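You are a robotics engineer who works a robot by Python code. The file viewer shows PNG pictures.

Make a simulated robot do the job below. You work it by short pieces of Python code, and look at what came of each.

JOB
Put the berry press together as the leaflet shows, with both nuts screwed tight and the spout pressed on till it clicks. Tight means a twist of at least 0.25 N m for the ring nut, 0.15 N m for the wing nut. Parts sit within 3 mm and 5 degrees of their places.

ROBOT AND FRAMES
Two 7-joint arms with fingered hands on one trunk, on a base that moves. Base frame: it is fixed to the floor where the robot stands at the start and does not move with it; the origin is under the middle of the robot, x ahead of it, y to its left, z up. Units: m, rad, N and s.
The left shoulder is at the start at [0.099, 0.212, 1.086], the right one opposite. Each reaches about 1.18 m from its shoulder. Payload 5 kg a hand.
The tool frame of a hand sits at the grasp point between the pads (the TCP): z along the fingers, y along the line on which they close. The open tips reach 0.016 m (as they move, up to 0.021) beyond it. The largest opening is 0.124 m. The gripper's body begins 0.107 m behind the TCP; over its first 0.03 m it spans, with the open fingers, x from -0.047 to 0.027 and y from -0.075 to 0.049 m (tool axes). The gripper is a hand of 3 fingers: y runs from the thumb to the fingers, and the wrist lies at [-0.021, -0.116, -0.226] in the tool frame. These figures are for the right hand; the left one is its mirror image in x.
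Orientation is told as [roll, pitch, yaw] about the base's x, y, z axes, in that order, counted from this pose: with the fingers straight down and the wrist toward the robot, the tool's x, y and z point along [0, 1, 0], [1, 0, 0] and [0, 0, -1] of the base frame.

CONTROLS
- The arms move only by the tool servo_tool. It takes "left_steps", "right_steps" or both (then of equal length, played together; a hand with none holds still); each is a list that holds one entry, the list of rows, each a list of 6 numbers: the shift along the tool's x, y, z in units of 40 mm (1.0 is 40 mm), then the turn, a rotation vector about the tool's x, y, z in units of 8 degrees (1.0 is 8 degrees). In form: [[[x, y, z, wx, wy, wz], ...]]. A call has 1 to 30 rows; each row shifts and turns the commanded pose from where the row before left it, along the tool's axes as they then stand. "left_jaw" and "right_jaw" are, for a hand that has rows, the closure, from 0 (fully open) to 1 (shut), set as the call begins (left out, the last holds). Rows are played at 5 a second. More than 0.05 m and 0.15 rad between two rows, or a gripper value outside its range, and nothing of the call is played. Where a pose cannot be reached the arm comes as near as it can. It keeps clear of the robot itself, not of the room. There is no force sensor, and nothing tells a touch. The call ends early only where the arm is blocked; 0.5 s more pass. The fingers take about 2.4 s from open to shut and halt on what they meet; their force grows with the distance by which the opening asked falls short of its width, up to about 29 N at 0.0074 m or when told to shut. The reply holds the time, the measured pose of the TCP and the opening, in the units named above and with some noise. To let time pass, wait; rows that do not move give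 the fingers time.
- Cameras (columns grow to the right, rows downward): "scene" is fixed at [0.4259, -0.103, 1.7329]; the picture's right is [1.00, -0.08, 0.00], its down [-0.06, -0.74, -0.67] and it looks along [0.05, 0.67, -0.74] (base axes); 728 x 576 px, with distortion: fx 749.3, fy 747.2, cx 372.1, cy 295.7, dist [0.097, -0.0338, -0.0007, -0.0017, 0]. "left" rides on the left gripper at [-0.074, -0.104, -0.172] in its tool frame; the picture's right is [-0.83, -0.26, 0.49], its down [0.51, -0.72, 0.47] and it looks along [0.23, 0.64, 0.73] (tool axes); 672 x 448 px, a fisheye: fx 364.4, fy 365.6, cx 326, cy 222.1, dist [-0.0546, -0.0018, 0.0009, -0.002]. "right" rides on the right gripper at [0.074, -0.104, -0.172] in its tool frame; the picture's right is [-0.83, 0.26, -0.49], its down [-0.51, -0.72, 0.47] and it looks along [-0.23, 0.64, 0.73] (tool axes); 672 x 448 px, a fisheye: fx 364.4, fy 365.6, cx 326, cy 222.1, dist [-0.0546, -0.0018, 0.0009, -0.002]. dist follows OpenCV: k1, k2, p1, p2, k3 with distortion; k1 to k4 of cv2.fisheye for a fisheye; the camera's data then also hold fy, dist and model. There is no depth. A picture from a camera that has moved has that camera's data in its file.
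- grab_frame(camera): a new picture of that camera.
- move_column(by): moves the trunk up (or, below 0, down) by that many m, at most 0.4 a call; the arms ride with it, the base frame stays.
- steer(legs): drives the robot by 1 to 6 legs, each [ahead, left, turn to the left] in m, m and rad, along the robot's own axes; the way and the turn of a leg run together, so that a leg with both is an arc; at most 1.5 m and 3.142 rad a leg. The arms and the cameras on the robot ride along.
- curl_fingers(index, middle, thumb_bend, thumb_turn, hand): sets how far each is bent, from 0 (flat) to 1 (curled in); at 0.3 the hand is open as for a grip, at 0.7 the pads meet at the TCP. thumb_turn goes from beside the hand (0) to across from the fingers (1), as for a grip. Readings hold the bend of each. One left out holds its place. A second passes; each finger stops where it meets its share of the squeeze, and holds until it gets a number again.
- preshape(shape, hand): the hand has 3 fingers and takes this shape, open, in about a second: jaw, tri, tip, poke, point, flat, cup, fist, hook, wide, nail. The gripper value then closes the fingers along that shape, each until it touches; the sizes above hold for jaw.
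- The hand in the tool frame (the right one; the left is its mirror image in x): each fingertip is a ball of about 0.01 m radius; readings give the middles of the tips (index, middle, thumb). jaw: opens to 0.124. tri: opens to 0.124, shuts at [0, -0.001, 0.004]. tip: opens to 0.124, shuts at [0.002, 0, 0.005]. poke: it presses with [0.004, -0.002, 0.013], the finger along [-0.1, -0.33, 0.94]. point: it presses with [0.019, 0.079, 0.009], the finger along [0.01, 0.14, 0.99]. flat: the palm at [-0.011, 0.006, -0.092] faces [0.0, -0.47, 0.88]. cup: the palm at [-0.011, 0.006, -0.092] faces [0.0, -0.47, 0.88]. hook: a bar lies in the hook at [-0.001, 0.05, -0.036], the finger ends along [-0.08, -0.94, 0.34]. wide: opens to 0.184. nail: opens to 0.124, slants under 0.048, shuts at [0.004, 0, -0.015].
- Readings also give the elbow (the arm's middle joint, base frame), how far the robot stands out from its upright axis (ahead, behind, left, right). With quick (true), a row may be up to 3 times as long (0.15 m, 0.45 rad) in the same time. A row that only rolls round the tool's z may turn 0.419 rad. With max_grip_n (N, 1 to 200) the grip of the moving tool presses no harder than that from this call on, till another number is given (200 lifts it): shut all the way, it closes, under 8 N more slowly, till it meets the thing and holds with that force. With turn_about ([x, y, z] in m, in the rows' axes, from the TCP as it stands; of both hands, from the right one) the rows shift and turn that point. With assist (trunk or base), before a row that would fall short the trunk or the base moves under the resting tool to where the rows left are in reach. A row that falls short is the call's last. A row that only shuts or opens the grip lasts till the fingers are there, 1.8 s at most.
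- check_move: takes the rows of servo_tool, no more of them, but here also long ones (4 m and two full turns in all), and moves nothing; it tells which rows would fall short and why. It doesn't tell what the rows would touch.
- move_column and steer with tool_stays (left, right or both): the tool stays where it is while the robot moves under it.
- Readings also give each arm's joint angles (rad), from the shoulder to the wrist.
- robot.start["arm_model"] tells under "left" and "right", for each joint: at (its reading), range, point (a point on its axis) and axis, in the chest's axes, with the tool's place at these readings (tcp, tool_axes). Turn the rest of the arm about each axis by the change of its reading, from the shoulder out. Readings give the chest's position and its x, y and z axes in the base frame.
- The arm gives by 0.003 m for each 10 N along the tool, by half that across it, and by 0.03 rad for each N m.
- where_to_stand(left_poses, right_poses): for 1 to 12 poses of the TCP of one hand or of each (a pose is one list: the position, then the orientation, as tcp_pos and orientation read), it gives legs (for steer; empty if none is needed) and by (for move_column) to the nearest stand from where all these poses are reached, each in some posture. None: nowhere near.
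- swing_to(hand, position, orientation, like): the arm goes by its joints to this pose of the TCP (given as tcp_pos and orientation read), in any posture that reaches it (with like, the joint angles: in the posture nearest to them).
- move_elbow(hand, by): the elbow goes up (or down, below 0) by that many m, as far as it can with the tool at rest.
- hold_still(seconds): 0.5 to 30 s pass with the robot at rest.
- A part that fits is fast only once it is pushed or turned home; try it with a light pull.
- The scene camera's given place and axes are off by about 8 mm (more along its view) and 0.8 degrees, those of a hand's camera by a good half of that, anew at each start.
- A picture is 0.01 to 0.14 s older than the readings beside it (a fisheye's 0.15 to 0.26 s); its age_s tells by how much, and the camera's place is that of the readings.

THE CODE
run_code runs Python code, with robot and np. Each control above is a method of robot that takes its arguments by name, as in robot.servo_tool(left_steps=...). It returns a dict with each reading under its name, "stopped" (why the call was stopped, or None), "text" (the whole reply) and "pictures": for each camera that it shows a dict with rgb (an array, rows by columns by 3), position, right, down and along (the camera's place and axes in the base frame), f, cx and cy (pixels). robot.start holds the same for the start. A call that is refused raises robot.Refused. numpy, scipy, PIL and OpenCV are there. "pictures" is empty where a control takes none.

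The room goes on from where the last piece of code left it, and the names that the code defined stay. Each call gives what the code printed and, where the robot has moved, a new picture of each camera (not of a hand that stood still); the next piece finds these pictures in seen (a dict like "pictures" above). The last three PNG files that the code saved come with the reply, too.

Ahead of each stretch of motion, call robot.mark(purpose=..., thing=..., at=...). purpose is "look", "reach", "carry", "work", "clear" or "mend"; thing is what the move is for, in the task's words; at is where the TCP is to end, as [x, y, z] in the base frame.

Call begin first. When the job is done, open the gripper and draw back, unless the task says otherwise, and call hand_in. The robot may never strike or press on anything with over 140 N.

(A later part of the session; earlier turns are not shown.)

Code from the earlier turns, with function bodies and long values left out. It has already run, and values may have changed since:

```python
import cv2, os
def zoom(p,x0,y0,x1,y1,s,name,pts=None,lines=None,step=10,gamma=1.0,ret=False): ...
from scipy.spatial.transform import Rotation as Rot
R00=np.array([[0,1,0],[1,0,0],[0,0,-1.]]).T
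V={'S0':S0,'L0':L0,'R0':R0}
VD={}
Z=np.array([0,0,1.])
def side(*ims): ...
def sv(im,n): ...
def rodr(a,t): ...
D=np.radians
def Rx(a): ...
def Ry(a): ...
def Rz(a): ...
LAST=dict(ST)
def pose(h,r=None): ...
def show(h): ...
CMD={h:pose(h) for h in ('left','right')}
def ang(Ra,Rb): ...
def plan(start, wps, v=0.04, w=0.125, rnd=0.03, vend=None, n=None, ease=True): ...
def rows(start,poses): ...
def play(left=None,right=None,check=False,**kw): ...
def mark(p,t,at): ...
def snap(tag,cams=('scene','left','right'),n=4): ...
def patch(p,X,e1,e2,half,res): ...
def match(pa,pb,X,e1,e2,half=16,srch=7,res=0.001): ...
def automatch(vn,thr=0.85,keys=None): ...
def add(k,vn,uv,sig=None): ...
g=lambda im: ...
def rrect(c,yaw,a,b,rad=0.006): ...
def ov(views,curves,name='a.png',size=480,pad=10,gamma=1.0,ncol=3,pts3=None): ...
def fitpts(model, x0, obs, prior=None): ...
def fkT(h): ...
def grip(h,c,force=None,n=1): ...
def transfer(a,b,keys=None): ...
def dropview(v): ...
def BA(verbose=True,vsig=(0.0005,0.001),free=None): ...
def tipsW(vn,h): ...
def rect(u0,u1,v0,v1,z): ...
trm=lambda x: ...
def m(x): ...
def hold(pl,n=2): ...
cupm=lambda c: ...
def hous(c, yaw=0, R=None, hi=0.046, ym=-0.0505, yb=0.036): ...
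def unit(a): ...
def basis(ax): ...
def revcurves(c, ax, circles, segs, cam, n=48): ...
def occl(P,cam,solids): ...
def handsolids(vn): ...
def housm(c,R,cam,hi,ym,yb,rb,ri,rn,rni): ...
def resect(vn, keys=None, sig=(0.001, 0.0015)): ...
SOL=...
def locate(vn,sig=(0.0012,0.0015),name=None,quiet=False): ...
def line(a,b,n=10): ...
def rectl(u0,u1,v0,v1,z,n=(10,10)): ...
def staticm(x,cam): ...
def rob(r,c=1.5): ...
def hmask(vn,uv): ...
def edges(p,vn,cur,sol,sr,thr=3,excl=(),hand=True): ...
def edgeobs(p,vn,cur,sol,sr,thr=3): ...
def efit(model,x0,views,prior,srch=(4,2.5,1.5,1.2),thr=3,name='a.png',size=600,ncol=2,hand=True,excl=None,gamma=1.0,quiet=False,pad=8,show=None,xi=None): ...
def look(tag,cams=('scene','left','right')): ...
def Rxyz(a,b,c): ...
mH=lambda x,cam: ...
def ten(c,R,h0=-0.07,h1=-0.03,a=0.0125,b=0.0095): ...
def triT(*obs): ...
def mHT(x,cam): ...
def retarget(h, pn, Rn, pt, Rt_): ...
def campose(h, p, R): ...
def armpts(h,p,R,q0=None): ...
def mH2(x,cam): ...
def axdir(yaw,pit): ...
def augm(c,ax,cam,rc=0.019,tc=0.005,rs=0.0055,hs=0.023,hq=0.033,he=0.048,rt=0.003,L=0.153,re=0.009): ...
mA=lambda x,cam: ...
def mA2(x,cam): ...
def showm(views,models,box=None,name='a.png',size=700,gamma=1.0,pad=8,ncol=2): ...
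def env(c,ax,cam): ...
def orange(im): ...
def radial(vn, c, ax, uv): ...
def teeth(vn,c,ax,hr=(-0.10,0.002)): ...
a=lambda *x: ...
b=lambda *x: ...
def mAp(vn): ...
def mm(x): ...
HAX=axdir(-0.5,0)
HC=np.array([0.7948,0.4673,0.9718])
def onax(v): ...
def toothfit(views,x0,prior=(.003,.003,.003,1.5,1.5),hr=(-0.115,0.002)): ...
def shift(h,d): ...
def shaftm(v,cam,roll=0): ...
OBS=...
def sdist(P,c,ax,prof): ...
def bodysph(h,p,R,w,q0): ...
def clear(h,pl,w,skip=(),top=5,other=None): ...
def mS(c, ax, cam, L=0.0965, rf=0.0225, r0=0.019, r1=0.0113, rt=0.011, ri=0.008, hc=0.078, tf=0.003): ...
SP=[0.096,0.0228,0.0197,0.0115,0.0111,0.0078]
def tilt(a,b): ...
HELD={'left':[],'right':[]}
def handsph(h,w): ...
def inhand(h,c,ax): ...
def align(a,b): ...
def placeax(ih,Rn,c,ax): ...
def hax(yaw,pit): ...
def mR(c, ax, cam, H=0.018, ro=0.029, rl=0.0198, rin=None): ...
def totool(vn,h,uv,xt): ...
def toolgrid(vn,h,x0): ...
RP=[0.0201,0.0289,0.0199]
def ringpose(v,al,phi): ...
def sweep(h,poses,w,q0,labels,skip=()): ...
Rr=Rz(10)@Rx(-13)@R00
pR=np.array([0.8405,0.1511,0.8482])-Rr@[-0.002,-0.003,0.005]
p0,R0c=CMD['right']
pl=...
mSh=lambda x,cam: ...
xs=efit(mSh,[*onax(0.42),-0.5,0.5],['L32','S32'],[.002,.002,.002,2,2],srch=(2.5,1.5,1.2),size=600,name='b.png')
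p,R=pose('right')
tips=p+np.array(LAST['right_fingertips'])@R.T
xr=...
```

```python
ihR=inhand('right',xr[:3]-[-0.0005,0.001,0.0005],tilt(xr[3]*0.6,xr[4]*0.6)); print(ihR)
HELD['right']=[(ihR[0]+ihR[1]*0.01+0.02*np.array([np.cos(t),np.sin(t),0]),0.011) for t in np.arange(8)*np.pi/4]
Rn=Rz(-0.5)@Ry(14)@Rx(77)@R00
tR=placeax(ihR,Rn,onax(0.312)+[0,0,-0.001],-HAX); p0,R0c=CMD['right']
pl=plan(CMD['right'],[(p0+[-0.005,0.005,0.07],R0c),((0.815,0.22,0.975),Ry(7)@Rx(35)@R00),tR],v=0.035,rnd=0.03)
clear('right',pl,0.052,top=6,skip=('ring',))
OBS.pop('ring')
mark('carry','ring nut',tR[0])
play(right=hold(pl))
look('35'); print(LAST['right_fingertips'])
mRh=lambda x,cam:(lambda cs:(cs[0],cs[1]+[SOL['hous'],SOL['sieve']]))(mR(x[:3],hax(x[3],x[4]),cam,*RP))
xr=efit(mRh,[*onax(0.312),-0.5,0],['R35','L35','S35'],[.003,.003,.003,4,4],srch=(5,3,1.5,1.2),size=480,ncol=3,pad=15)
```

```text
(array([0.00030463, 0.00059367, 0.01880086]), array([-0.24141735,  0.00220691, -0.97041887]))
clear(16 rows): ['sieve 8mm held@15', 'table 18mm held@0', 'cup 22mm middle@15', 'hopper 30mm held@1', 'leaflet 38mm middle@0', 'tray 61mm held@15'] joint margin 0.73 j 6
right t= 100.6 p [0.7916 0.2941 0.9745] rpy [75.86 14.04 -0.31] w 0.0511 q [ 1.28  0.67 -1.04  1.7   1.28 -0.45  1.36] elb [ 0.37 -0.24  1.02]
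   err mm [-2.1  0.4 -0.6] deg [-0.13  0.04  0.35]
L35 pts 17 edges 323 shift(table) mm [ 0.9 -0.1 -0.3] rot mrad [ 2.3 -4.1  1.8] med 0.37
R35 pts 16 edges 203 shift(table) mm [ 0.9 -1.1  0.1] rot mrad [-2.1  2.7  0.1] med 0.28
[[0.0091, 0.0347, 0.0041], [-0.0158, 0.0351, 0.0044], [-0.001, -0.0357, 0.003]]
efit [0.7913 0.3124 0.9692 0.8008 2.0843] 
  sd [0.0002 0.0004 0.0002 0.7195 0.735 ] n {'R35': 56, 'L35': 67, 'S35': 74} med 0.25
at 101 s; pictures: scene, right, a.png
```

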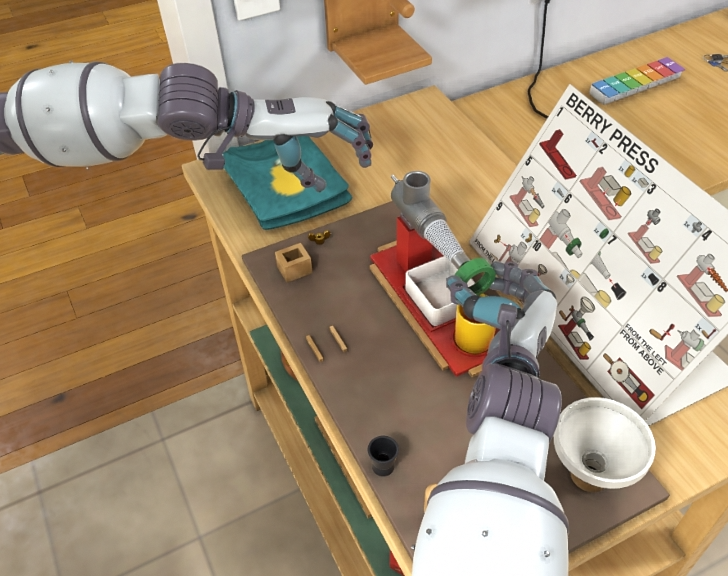

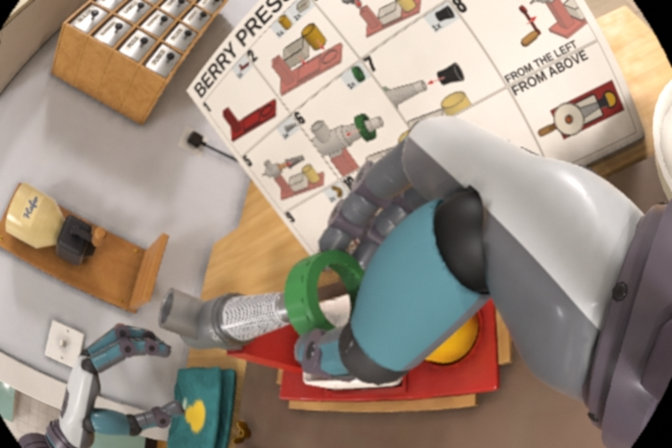

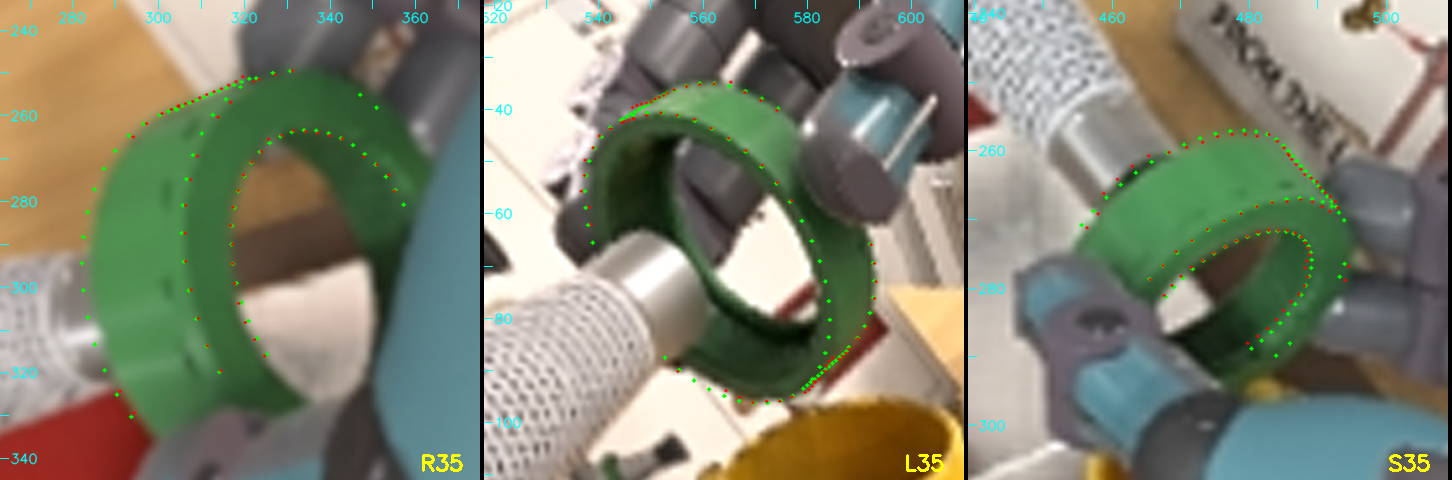

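```python
ihR=inhand('right',xr[:3],hax(0.4,1.4))
t1=placeax(ihR,CMD['right'][1],onax(0.322)+[0,0,-0.001],-HAX); t2=placeax(ihR,CMD['right'][1],onax(0.406),-HAX)
pl=plan(CMD['right'],[t1,t2],v=[0.008,0.016],rnd=0.005); clear('right',pl,0.052,top=5,skip=('sieve','hous'))
play(right=hold(pl))
look('36'); print(LAST['right_fingertips'])
xr=efit(mRh,[*onax(0.406),-0.5,0],['R36','L36','S36'],[.003,.003,.003,3,3],srch=(3,2,1.5,1.2),size=480,ncol=3,pad=15)
print(onax(xr[1]))
```

```text
clear(8 rows): ['cup 22mm middle@0', 'knob 30mm ball@7', 'neck 36mm held@7', 'col 46mm held@7', 'tray 55mm middle@7'] joint margin 0.81 j 4
right t= 102.7 p [0.7944 0.3889 0.9775] rpy [74.54 14.15 -1.8 ] w 0.0509 q [ 1.28  0.49 -1.02  1.67  0.96 -0.54  1.61] elb [ 0.4  -0.16  0.99]
   err mm [-1.9  1.5 -0.6] deg [-0.01  0.17  0.08]
L36 pts 15 edges 323 shift(table) mm [ 1.2 -0.3 -0.1] rot mrad [ 2.4 -4.1  2.1] med 0.37
R36 pts 13 edges 142 shift(table) mm [ 1.6  0.6 -0.3] rot mrad [-1.3  2.3  1.2] med 0.41
[[0.0091, 0.0347, 0.0041], [-0.0158, 0.0351, 0.0044], [0.0, -0.0354, 0.0034]]
efit [ 0.7948  0.4066  0.973   0.0924 -1.2643] 
  sd [0.0002 0.0003 0.0002 0.6708 0.6002] n {'R36': 58, 'L36': 71, 'S36': 65} med 0.28
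[0.79427051 0.40662672 0.9718    ]
at 103 s; pictures: scene, right, a.png
```

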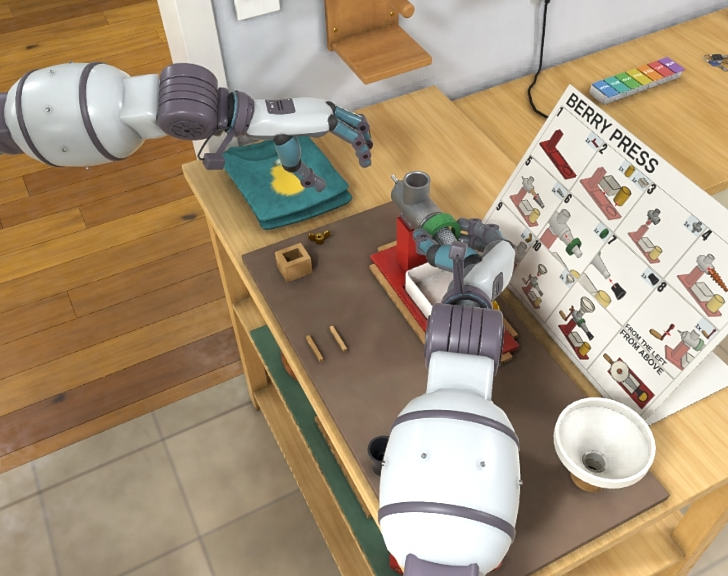

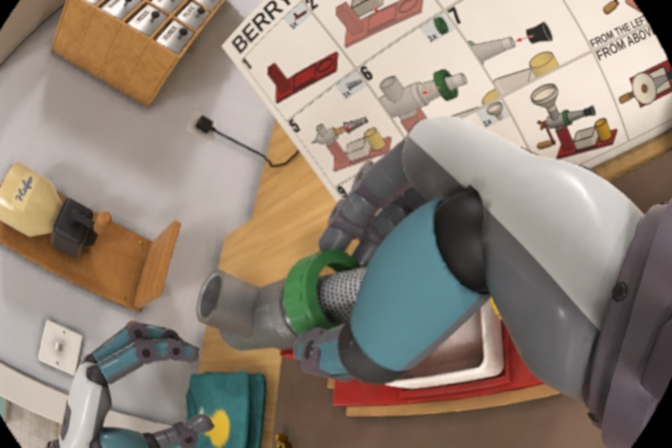

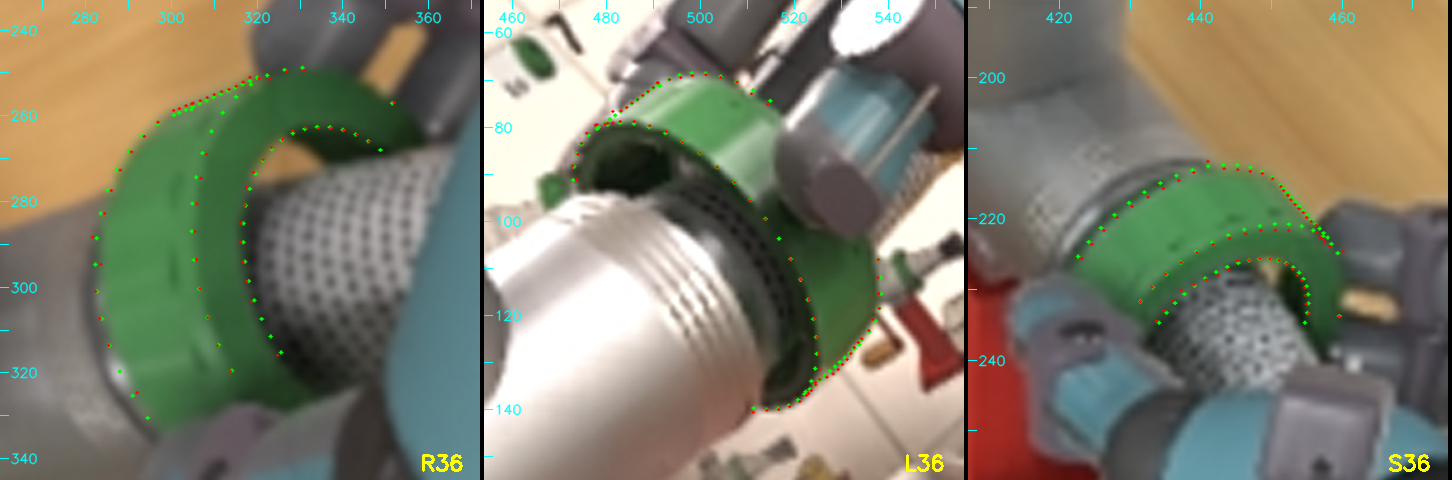

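```python
tg=retarget('right',xr[:3],Rz(0.0)@Rx(-0.5),onax(0.409)+[-0.0002,0,-0.0002],Rz(-0.5))
t2=(tg[0]+HAX*0.0135,tg[1])
play(right=hold(plan(CMD['right'],[tg,t2],v=0.0035,rnd=0.001)))
def ringfit(tag,x0,views='RLS',**kw):
    return efit(mRh,x0,[c+tag for c in views],[.002,.004,.002,2,2],srch=(4,2,1.5,1.2),size=480,ncol=3,pad=15,**kw)
look('37'); print(LAST['right_fingertips'])
xr=ringfit('37',[*onax(0.422),-0.5,0])
```

```text
right t= 104.6 p [0.7943 0.404  0.976 ] rpy [74.83 13.92 -2.2 ] w 0.0509 q [ 1.26  0.46 -1.    1.66  0.9  -0.55  1.64] elb [ 0.4  -0.15  0.98]
   err mm [-1.3  0.8 -0.6] deg [-0.24 -0.06  0.11]
L37 pts 15 edges 326 shift(table) mm [ 1.2 -0.2 -0.2] rot mrad [ 2.4 -4.1  1.9] med 0.36
R37 pts 11 edges 134 shift(table) mm [-0.1  1.9 -0.1] rot mrad [3.5 5.1 0.5] med 0.5
[[0.0091, 0.0347, 0.0041], [-0.0158, 0.0351, 0.0044], [0.0, -0.0354, 0.0034]]
efit [ 0.7944  0.4221  0.971   0.2683 -0.1088] 
  sd [0.0002 0.0003 0.0002 0.6563 0.5708] n {'R37': 56, 'L37': 67, 'S37': 62} med 0.27
at 105 s; pictures: scene, right, a.png
```

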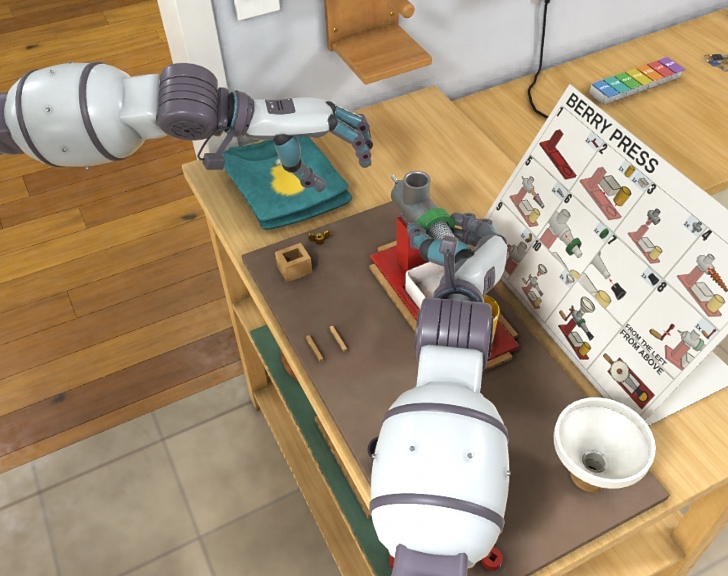

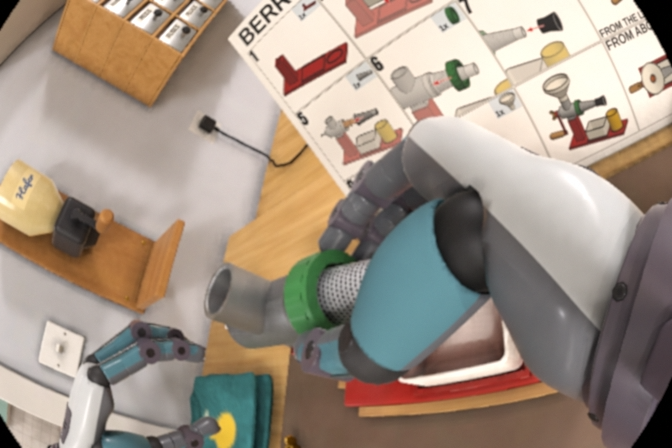

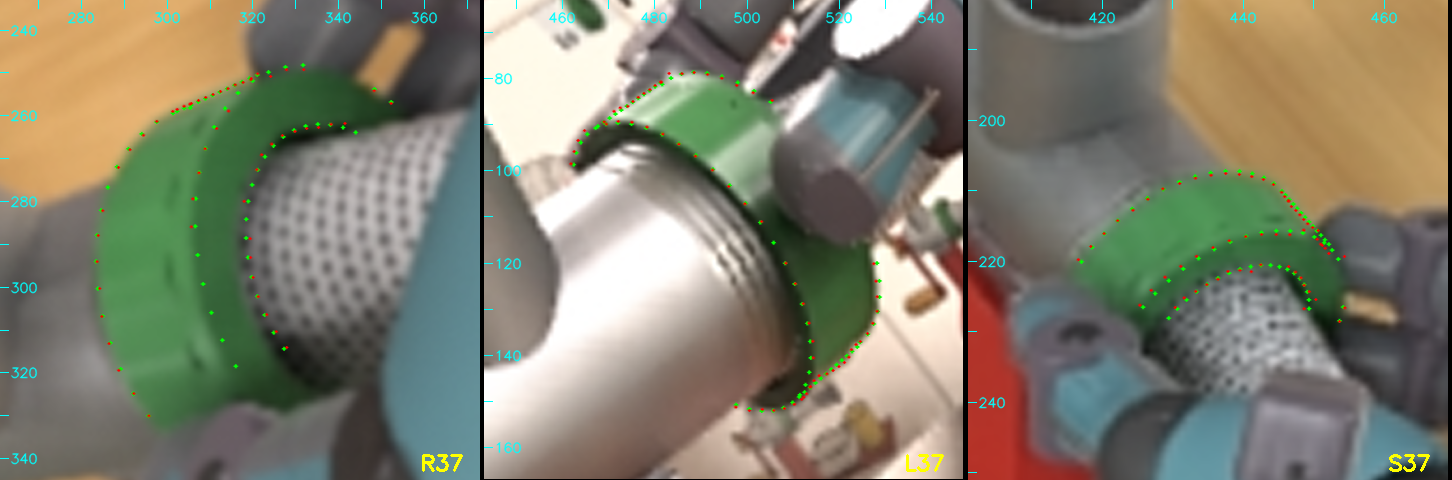

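```python
def dmove(a,b,box):
    # picture shift of a patch between two pictures of the resting left camera
    x0,y0,x1,y1=box; A=cv2.cvtColor(V[a]['rgb'],cv2.COLOR_RGB2GRAY).astype(np.float32); Bq=cv2.cvtColor(V[b]['rgb'],cv2.COLOR_RGB2GRAY).astype(np.float32)
    M=np.float32([[1,0,x0],[0,1,y0]])
    try: cc,M=cv2.findTransformECC(A[y0:y1,x0:x1],Bq,M,cv2.MOTION_TRANSLATION,(3,60,1e-5),None,3)
    except Exception as e: return None
    return np.round([M[0,2]-x0,M[1,2]-y0,cc],2)
mark('work','ring nut',CMD['right'][0]+HAX*0.003)
play(right=hold(plan(CMD['right'],[shift('right',HAX*0.003+[0,0,0.0004])],v=0.002)))
look('38'); print(LAST['right_fingertips'])
xr=ringfit('38',[*onax(0.424),-0.5,0])
print('neck',dmove('L37','L38',(388,78,460,140)),'leaflet',dmove('L37','L38',(310,50,390,120)))
```

```text
right t= 105.9 p [0.7942 0.4075 0.977 ] rpy [74.83 13.92 -2.2 ] w 0.0509 q [ 1.26  0.45 -1.    1.66  0.9  -0.55  1.64] elb [ 0.4  -0.15  0.97]
   err mm [-1.4  1.3  0. ] deg [-0.24 -0.06  0.11]
L38 pts 15 edges 324 shift(table) mm [ 1.2 -0.3 -0.1] rot mrad [ 2.3 -4.1  1.9] med 0.36
R38 pts 11 edges 135 shift(table) mm [0.4 2.6 0.3] rot mrad [1.3 5.1 0.6] med 0.46
[[0.0091, 0.0347, 0.0041], [-0.0158, 0.0351, 0.0044], [0.0, -0.0354, 0.0034]]
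efit [ 0.7945  0.4247  0.9715 -0.3848 -0.746 ] 
  sd [0.0002 0.0003 0.0002 0.6447 0.5455] n {'R38': 57, 'L38': 67, 'S38': 63} med 0.27
neck [-0.11 -0.    1.  ] leaflet [-0.04 -0.02  1.  ]
at 106 s; pictures: scene, a.png
```

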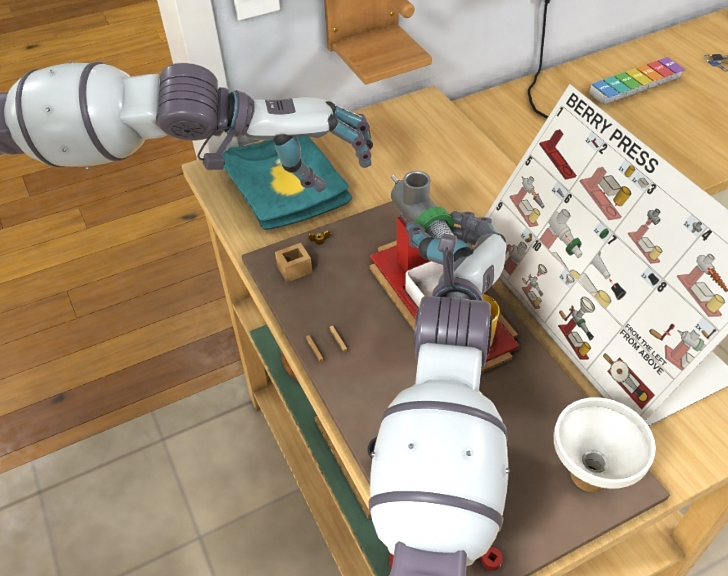

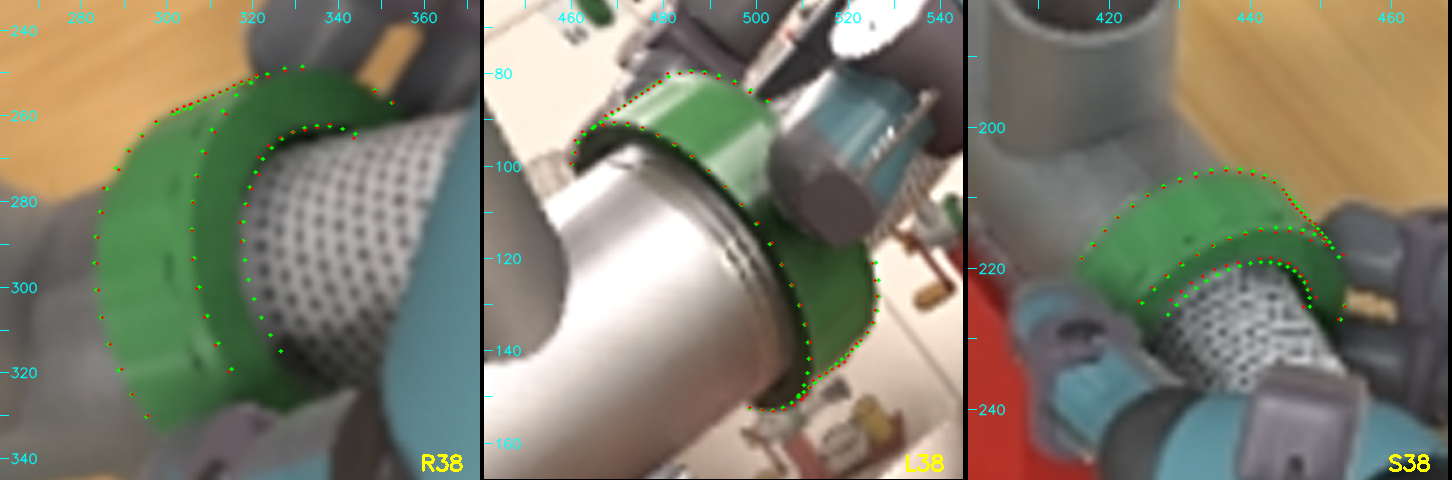

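```python
play(right=hold(plan(CMD['right'],[shift('right',HAX*0.002)],v=0.002)))
look('39'); print(LAST['right_fingertips'])
xr=ringfit('39',[*onax(0.426),-0.5,0])
print('neck',dmove('L38','L39',(388,78,455,140)),'leaflet',dmove('L38','L39',(310,50,390,120)),'ring in hand',dmove('R38','R39',(275,245,318,330)))
```

```text
right t= 106.6 p [0.7933 0.4097 0.9757] rpy [75.   14.09 -1.97] w 0.0509 q [ 1.26  0.45 -1.    1.66  0.9  -0.55  1.64] elb [ 0.4  -0.15  0.98]
   err mm [-2.3  1.5 -1.3] deg [-0.06  0.1   0.3 ]
L39 pts 14 edges 322 shift(table) mm [ 0.8 -0.  -0.3] rot mrad [ 2.4 -4.5  1.5] med 0.37
R39 pts 11 edges 151 shift(table) mm [-0.4  0.9  0.1] rot mrad [-0.3  3.4  1.5] med 0.41
[[0.0091, 0.0347, 0.0041], [-0.0158, 0.0351, 0.0044], [-0.001, -0.036, 0.0027]]
efit [0.7936 0.4262 0.9714 0.2438 0.4832] 
  sd [0.0002 0.0003 0.0002 0.6364 0.5546] n {'R39': 55, 'L39': 66, 'S39': 66} med 0.24
neck [ 0.15 -0.07  1.  ] leaflet [ 0.08 -0.    1.  ] ring in hand [ 0.96 -0.72  0.99]
at 107 s; pictures: scene, a.png
```

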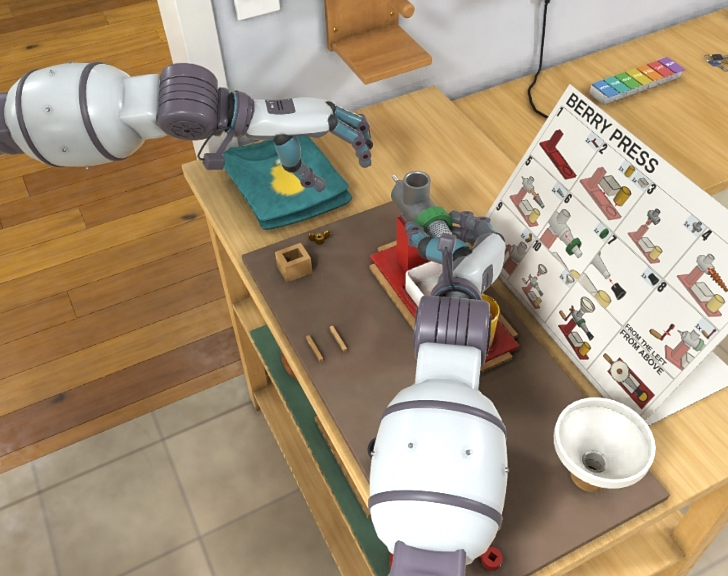

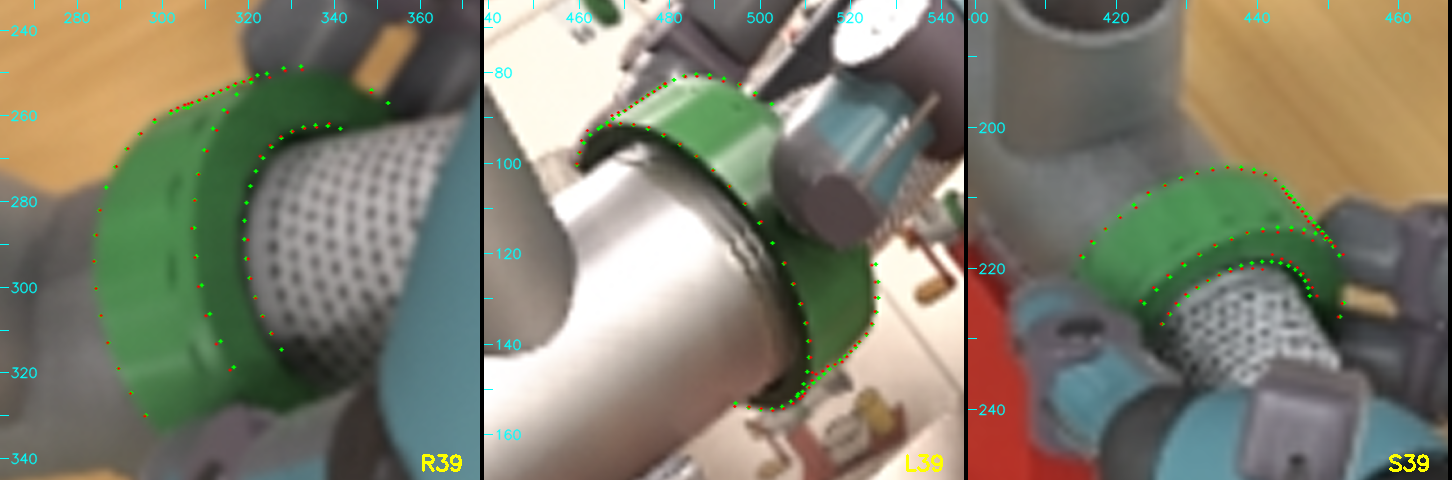

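```python
def screw(start,c,ax,deg,adv=0.0,step=7.0,ease=True):
    p,R=start; ax=unit(ax); n=int(np.ceil(abs(deg)/step+(1 if ease else 0))); wt=np.ones(n)
    if ease and n>=3: wt[0]=0.6; wt[-1]=0.4
    out=[]
    for t in np.cumsum(wt)/wt.sum():
        dR=rodr(ax,D(deg*t)); out.append((c+dR@(p-c)+ax*adv*t,dR@R))
    return out
HELD['right']=[]
for deg in (30,40,50):
    pl=screw(CMD['right'],HC+[0.0012,0,0.0005],HAX,deg,0.0006); clear('right',pl,0.052,top=3,skip=('sieve','hous')); clear('right',pl[-1:],0.068,top=3,skip=('sieve','hous'))
```

```text
clear(6 rows): ['cup 20mm middle@5', 'tray 26mm middle@5', 'neck 27mm thumb@5'] joint margin 0.81 j 2
clear(1 rows): ['cup 20mm middle@0', 'tray 24mm middle@0', 'neck 29mm thumb@0'] joint margin 0.82 j 2
clear(7 rows): ['cup 14mm middle@6', 'tray 20mm middle@6', 'neck 25mm thumb@6'] joint margin 0.79 j 2
clear(1 rows): ['cup 13mm middle@0', 'tray 18mm middle@0', 'neck 27mm thumb@0'] joint margin 0.8 j 2
clear(9 rows): ['cup 9mm middle@8', 'tray 16mm middle@8', 'neck 24mm thumb@8'] joint margin 0.76 j 2
clear(1 rows): ['cup 8mm middle@0', 'tray 13mm middle@0', 'neck 24mm thumb@0'] joint margin 0.77 j 2
at 107 s; pictures: none, as the robot has not moved
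```

```python
pl=screw(CMD['right'],HC+[0.0012,0,0.0005],HAX,45,0.0008)
mark('work','ring nut',pl[-1][0])
play(right=hold(pl))
look('40'); print(LAST['right_fingertips'])
xr=ringfit('40',[*onax(0.4265),-0.5,0])
print('neck',dmove('L39','L40',(388,78,455,140)),'leaflet',dmove('L39','L40',(310,50,390,120)),'ring in hand',dmove('R39','R40',(290,255,318,330)))
```

```text
right t= 108.7 p [0.7973 0.4095 0.9756] rpy [72.71 59.01 -3.75] w 0.0497 q [ 1.41  0.37 -0.99  1.45  1.43 -1.04  1.84] elb [ 0.45 -0.12  1.02]
   err mm [-1.6  0.6  0.1] deg [0.03 0.05 0.02]
L40 pts 12 edges 317 shift(table) mm [ 1.3 -0.3 -0.4] rot mrad [ 2.4 -4.6  1.8] med 0.36
R40 pts 5 edges 194 shift(table) mm [1.1 0.4 0.9] rot mrad [-0.1  5.4 -6. ] med 0.43
[[0.0089, 0.0357, 0.0051], [-0.0146, 0.0362, 0.0048], [-0.001, -0.0352, 0.0036]]
efit [ 0.7934  0.4264  0.9715 -0.4537  0.6283] 
  sd [0.0002 0.0003 0.0002 0.4556 0.6375] n {'R40': 47, 'L40': 54, 'S40': 61} med 0.27
neck [-0.06  0.01  0.98] leaflet [-0.09  0.02  1.  ] ring in hand [3.92 2.62 0.72]
at 109 s; pictures: scene, right, a.png
```

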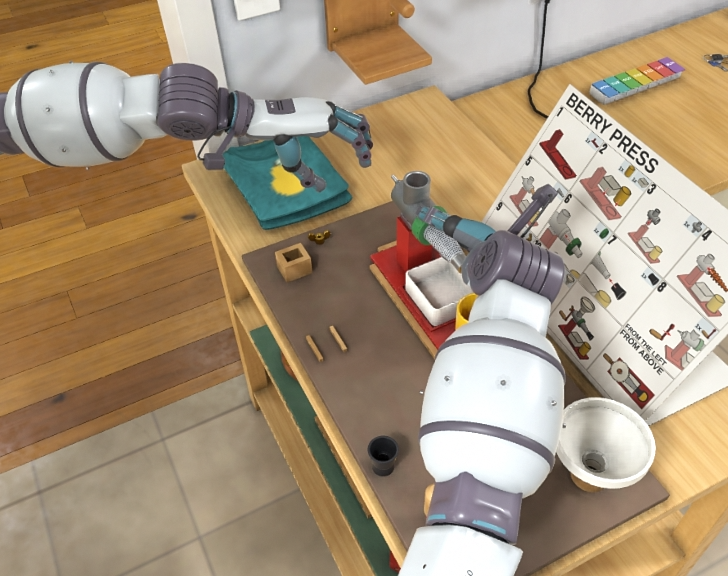

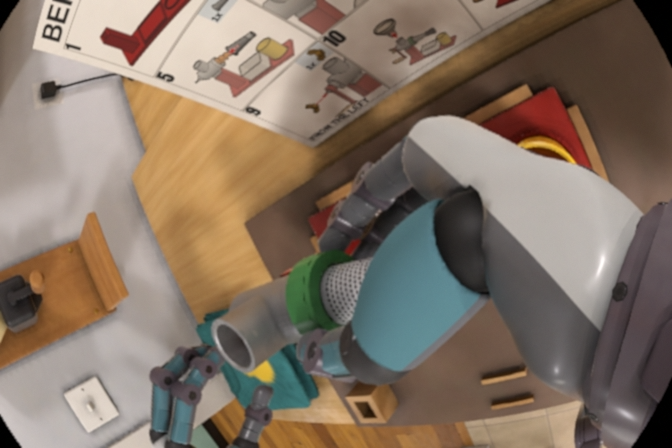

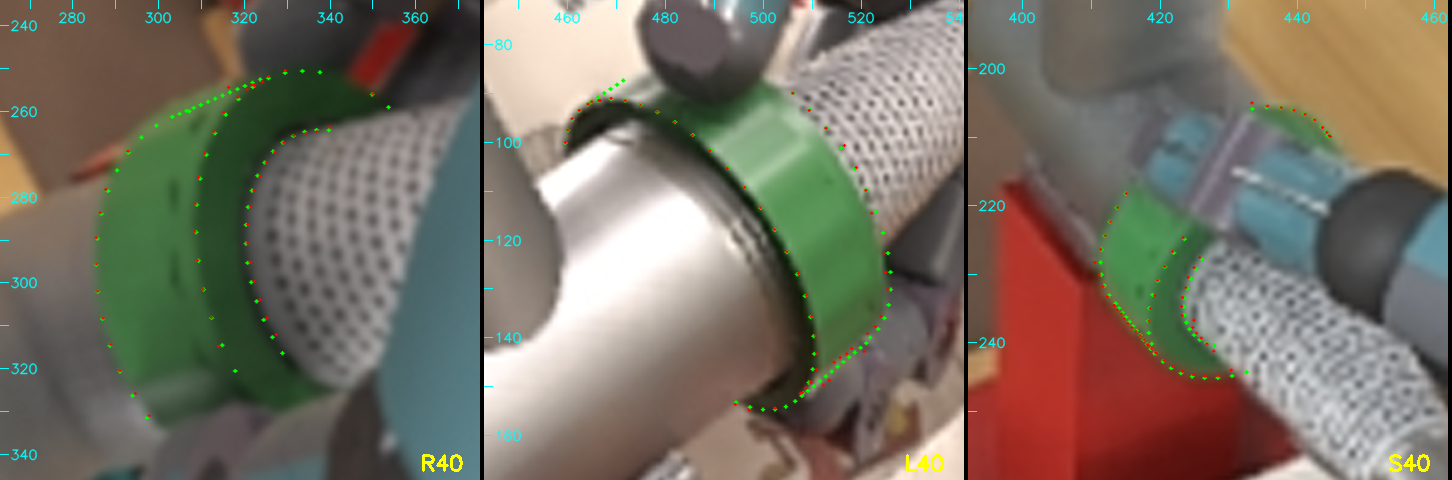

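```python
GC=np.array([-0.003,-0.0008,0.0045]); BIAS=np.array([0.001,-0.0012,-0.0002])
def ringpose(v,al,phi):
    R=Rz(-0.5)@Ry(phi)@Rx(90-al)@R00; return (onax(v)+BIAS-R@GC,R)
def ease(n):
    wt=np.ones(n)
    if n>=4: wt[0]=0.55; wt[-1]=0.35; wt[-2]=0.8
    return np.cumsum(wt)/wt.sum()
def backstroke(v0,v1,a0,a1,f0,f1,step=7.8):
    n=int(np.ceil(np.hypot(a1-a0,f1-f0)/step+1.3)); return [ringpose(v0+(v1-v0)*t,a0+(a1-a0)*t,f0+(f1-f0)*t) for t in ease(n)]
mark('reach','ring nut',ringpose(0.4164,42,-36)[0])
first=plan(CMD['right'],[ringpose(0.414,15,57)],n=3,ease=False)
pl=backstroke(0.414,0.4164,15,42,57,-36)
clear('right',first+pl,0.075,top=6)
```

```text
clear(17 rows): ['sieve 8mm palm@0', 'cup 10mm middle@0', 'hous 11mm thumb@10', 'tray 12mm middle@2', 'knob 15mm ball@16', 'neck 26mm index@16'] joint margin 0.74 j 4
at 109 s; pictures: none, as the robot has not moved
```

```python
play(right=hold(first+pl),right_jaw=0.385)
look('41'); 
p,R=pose('right'); tips=p+np.array(LAST['right_fingertips'])@R.T; print((tips-onax(0.4164)).round(4))
xr=ringfit('41',[*onax(0.4265),-0.5,0])
```

```text
right t= 112.6 p [0.791  0.4151 0.9758] rpy [ 47.9  -36.21  -0.48] w 0.0755 q [ 1.12  0.38 -0.95  1.77 -0.06 -0.51  1.45] elb [ 0.36 -0.12  0.92]
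   err mm [-1.9  1.3 -0.5] deg [-0.08 -0.21 -0.04]
L41 pts 12 edges 321 shift(table) mm [ 1.7  0.1 -0.5] rot mrad [ 2.5 -2.7  0.7] med 0.34
R41 pts 3 edges 170 shift(table) mm [-0.4 -0.3 -0.3] rot mrad [-3.6 -1.2  1.4] med 0.35
[[ 0.0332  0.0076  0.035 ]
 [ 0.0452 -0.0094  0.02  ]
 [-0.0423  0.0012 -0.0273]]
efit [ 0.7935  0.4265  0.9708 -0.1486  0.2863] 
  sd [0.0003 0.0002 0.0002 0.5202 0.5675] n {'R41': 61, 'L41': 62, 'S41': 30} med 0.31
at 113 s; pictures: scene, right, a.png
```

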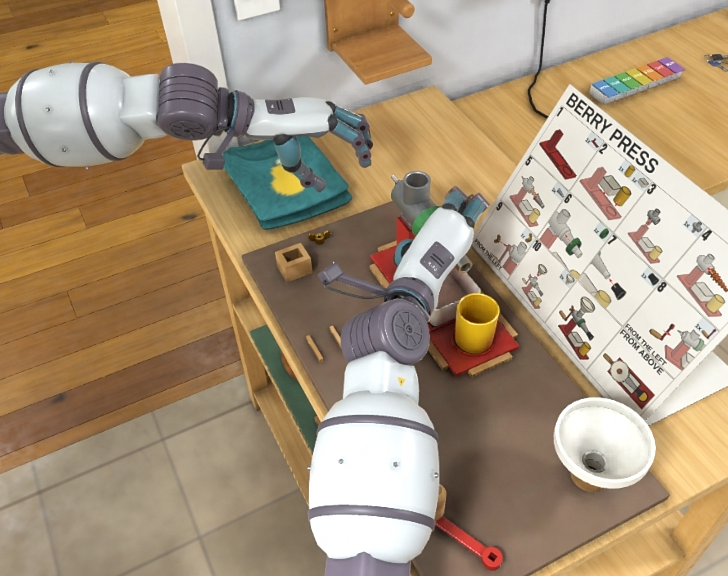

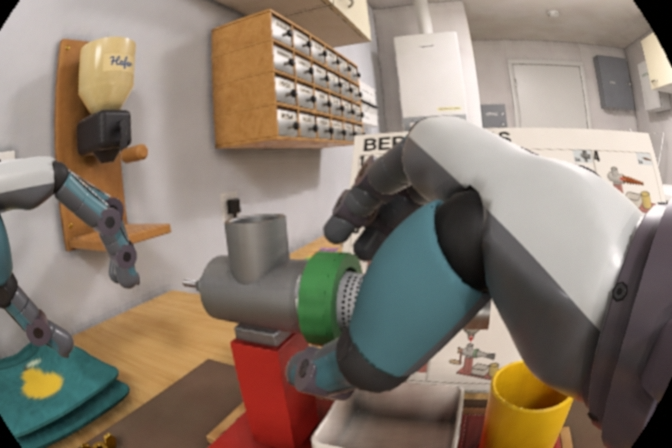

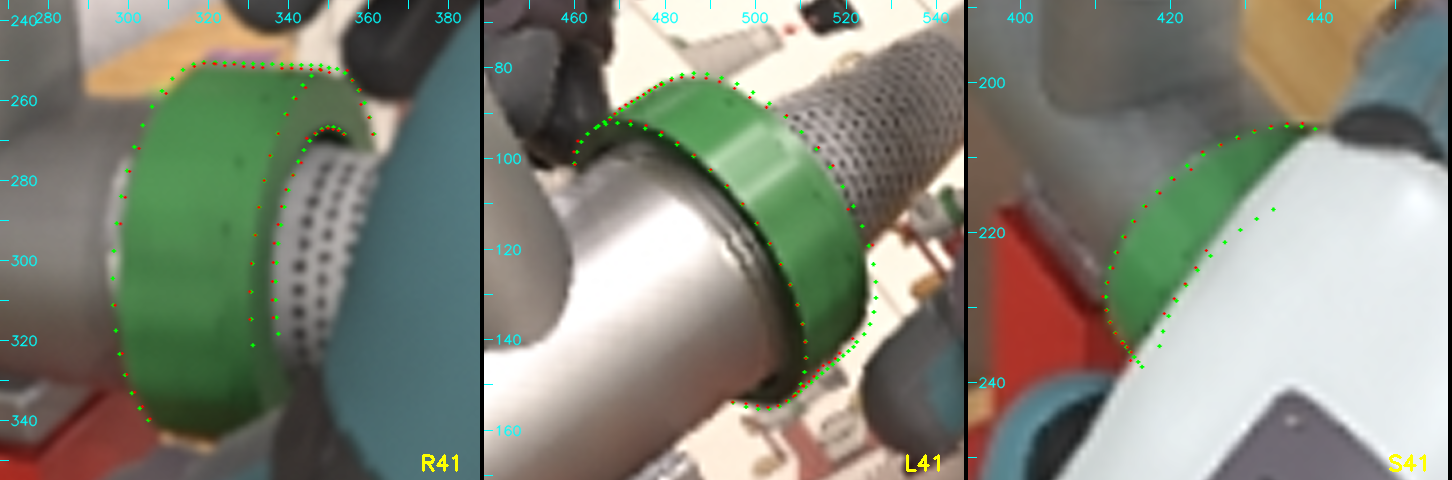

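```python
def stroke(v0,v1,al,f0,f1,step=7.5): return backstroke(v0,v1,al,al,f0,f1,step)
def twist(h,ax):
    p,R=pose(h); return np.degrees(Rot.from_matrix(R@CMD[h][1].T).as_rotvec()@unit(ax))
pl=stroke(0.417,0.418,42,-36,66); clear('right',pl,0.052,top=4,skip=('sieve','hous')); clear('right',pl[-1:],0.075,top=4,skip=('sieve','hous'))
mark('work','ring nut',pl[-1][0])
play(right=[ringpose(0.417,42,-36)]*4,right_jaw=1.0,max_grip_n=14); print(LAST['right_fingertips'])
snap('42',('right',))
play(right=hold(pl)); print(LAST['right_fingertips'],'twist',twist('right',HAX))
look('43')
xr=ringfit('43',[*onax(0.427),-0.5,0],views='RL')
sv(side(zoom(V['R42'],280,235,380,345,6,0,ret=True,gamma=0.8),zoom(V['R43'],280,235,380,345,6,0,ret=True,gamma=0.8)),'b.png')
```

```text
clear(15 rows): ['col 17mm index@14', 'neck 19mm thumb@14', 'knob 20mm ball@0', 'tray 21mm middle@14'] joint margin 0.5 j 6
clear(1 rows): ['tray 17mm middle@0', 'col 19mm index@0', 'neck 20mm thumb@0', 'cup 41mm middle@0'] joint margin 0.53 j 6
right t= 114.7 p [0.7922 0.4167 0.9756] rpy [ 48.19 -36.1   -0.54] w 0.0501 q [ 1.12  0.38 -0.95  1.77 -0.06 -0.51  1.45] elb [ 0.37 -0.11  0.92]
   err mm [-0.7  2.2 -0.7] deg [ 0.15 -0.1   0.07]
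[[0.0076, 0.0325, 0.0049], [-0.0163, 0.0329, 0.0054], [-0.0003, -0.0395, 0.0043]]
right t= 118.2 p [0.7999 0.4172 0.9712] rpy [48.3  66.06 -0.02] w 0.0492 q [ 1.59  0.15 -0.99  0.98  1.6  -1.52  1.38] elb [ 0.51 -0.01  1.09]
   err mm [-0.6  1.8 -1.8] deg [0.12 0.06 0.2 ]
[[0.0086, 0.0335, 0.0051], [-0.0163, 0.0329, 0.0054], [-0.0003, -0.0395, 0.0043]] twist 0.06253947729569845
L43 pts 15 edges 315 shift(table) mm [ 1.2 -0.2 -0.4] rot mrad [ 2.1 -4.6  2.3] med 0.43
R43 pts 7 edges 218 shift(table) mm [1.2 0.6 0.1] rot mrad [-4.1  1.4  0.2] med 0.44
efit [0.7949 0.4264 0.971  0.05   0.2447] 
  sd [0.0003 0.0003 0.0003 0.4343 0.7286] n {'R43': 39, 'L43': 53} med 0.29
at 118 s; pictures: scene, right, a.png, b.png
```

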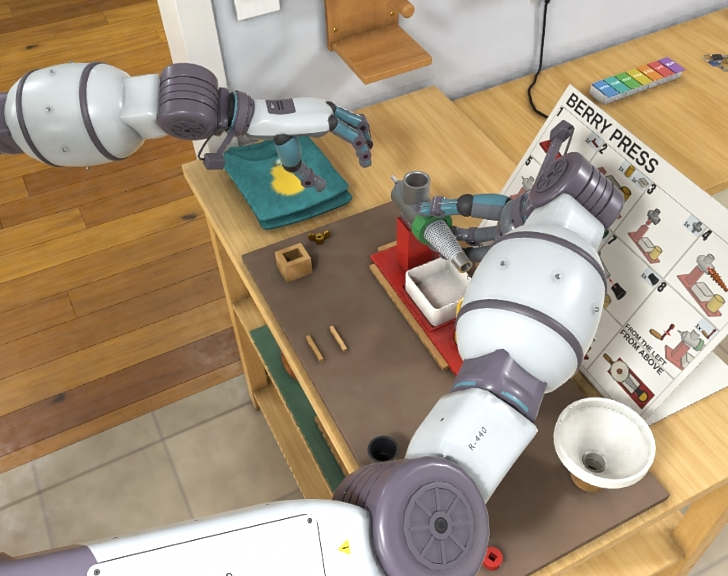

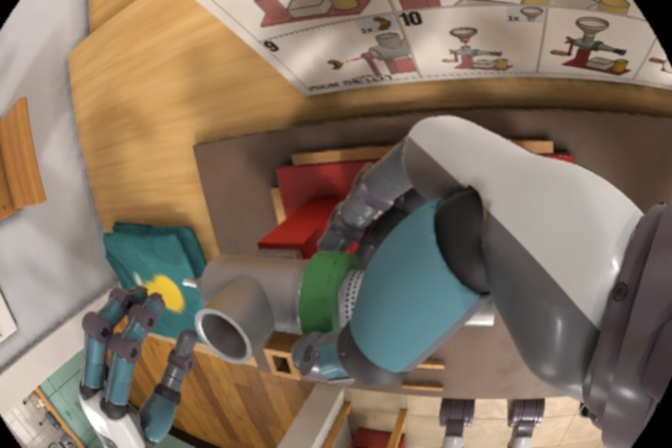

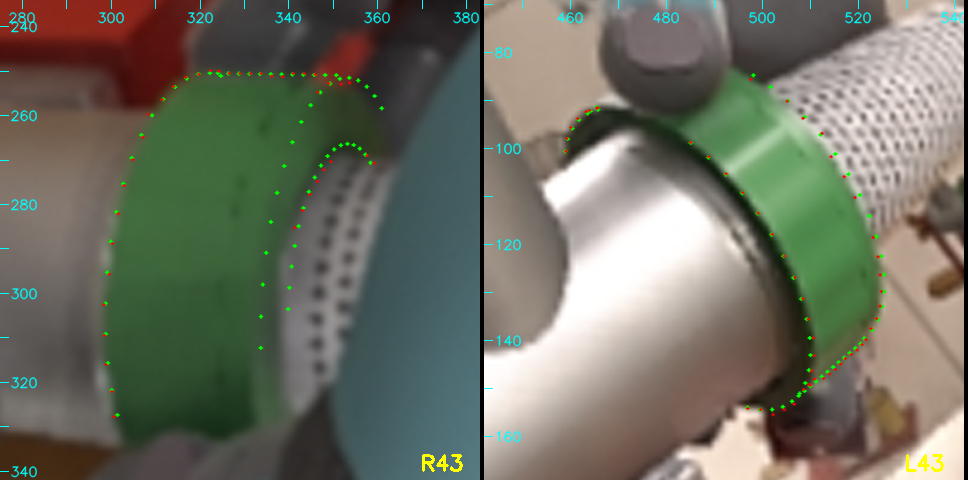

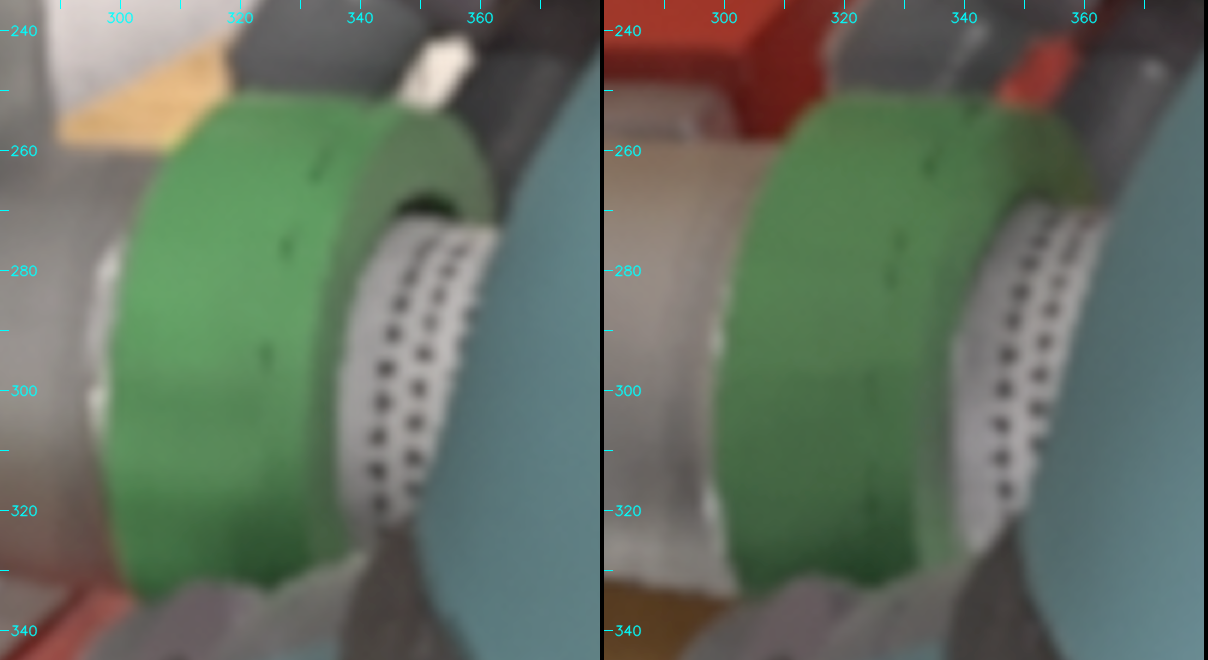

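```python
def ringv(tag,v0):
    VD['L'+tag]=VD['L41']
    x=efit(lambda x,cam:mRh([0.7942+x[1],x[0],0.9712+x[2],-0.3,0.2],cam),[v0,0,0],['L'+tag],[.002,.0003,.0003],srch=(2.5,1.5),name=None,quiet=True); return x[0]
print([round(ringv(t,0.4265),5) for t in ('39','40','41','43')])
RV=0.418; CY=43; F1=66
def cycle(f1=72,force=14,adv=0.0008):
    global RV,CY,F1
    CY+=1; t0=str(CY)+'a'; t1=str(CY)
    mark('reach','ring nut',ringpose(RV,42,-36)[0])
    play(right=[ringpose(RV-0.0005,42,F1)]*2+backstroke(RV-0.0005,RV-0.0005,42,42,F1,-36,8.0),right_jaw=0.40)
    mark('work','ring nut',ringpose(RV,42,f1)[0])
    play(right=[ringpose(RV-0.0005,42,-36)]*3,right_jaw=1.0,max_grip_n=force); print('  tips',LAST['right_fingertips'],'twist',round(twist('right',HAX),2))
    snap(t0,('right','left'))
    play(right=hold(stroke(RV-0.0005,RV+adv,42,-36,f1),1)); RV+=adv; F1=f1
    snap(t1,('right','left'))
    print('  tips',LAST['right_fingertips'],'twist',round(twist('right',HAX),2),'ring v',round(ringv(t0,RV+0.009),5),round(ringv(t1,RV+0.009),5))
    sv(side(zoom(V['R'+t0],280,235,380,345,5,0,ret=True,gamma=0.8),zoom(V['R'+t1],280,235,380,345,5,0,ret=True,gamma=0.8),zoom(V['L'+t1],440,60,550,170,4,0,ret=True)),'b.png')
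clear('right',[ringpose(0.42,42,72)],0.075,top=4,skip=('sieve','hous'))
cycle()
```

```text
[np.float64(0.42593), np.float64(0.42603), np.float64(0.42623), np.float64(0.42694)]
clear(1 rows): ['tray 12mm middle@0', 'col 15mm index@0', 'neck 17mm thumb@0', 'cup 38mm middle@0'] joint margin 0.42 j 6
right t= 123.1 p [0.7916 0.4169 0.9752] rpy [ 47.84 -35.87  -0.31] w 0.0744 q [ 1.13  0.39 -0.98  1.77 -0.08 -0.52  1.49] elb [ 0.37 -0.12  0.93]
   err mm [-1.3  1.9 -1.1] deg [-0.13  0.13  0.1 ]
right t= 124.9 p [0.7917 0.4171 0.9752] rpy [ 47.84 -35.81  -0.37] w 0.051 q [ 1.13  0.39 -0.97  1.77 -0.08 -0.52  1.49] elb [ 0.37 -0.12  0.93]
   err mm [-1.2  2.1 -1.1] deg [-0.13  0.19  0.04]
  tips [[0.0101, 0.035, 0.0054], [-0.0146, 0.035, 0.0047], [-0.0001, -0.0372, 0.0032]] twist 0.19
right t= 128.5 p [0.8011 0.4195 0.9718] rpy [48.59 72.31  0.09] w 0.0507 q [ 1.62  0.12 -1.01  0.88  1.68 -1.57  1.39] elb [0.51 0.01 1.1 ]
   err mm [ 0.5  3.3 -0.7] deg [0.18 0.31 0.03]
  tips [[0.0091, 0.0342, 0.0054], [-0.0157, 0.0341, 0.0046], [0.0, -0.038, 0.0035]] twist 0.31 ring v 0.42671 0.42773
at 128 s; pictures: scene, right, b.png
```

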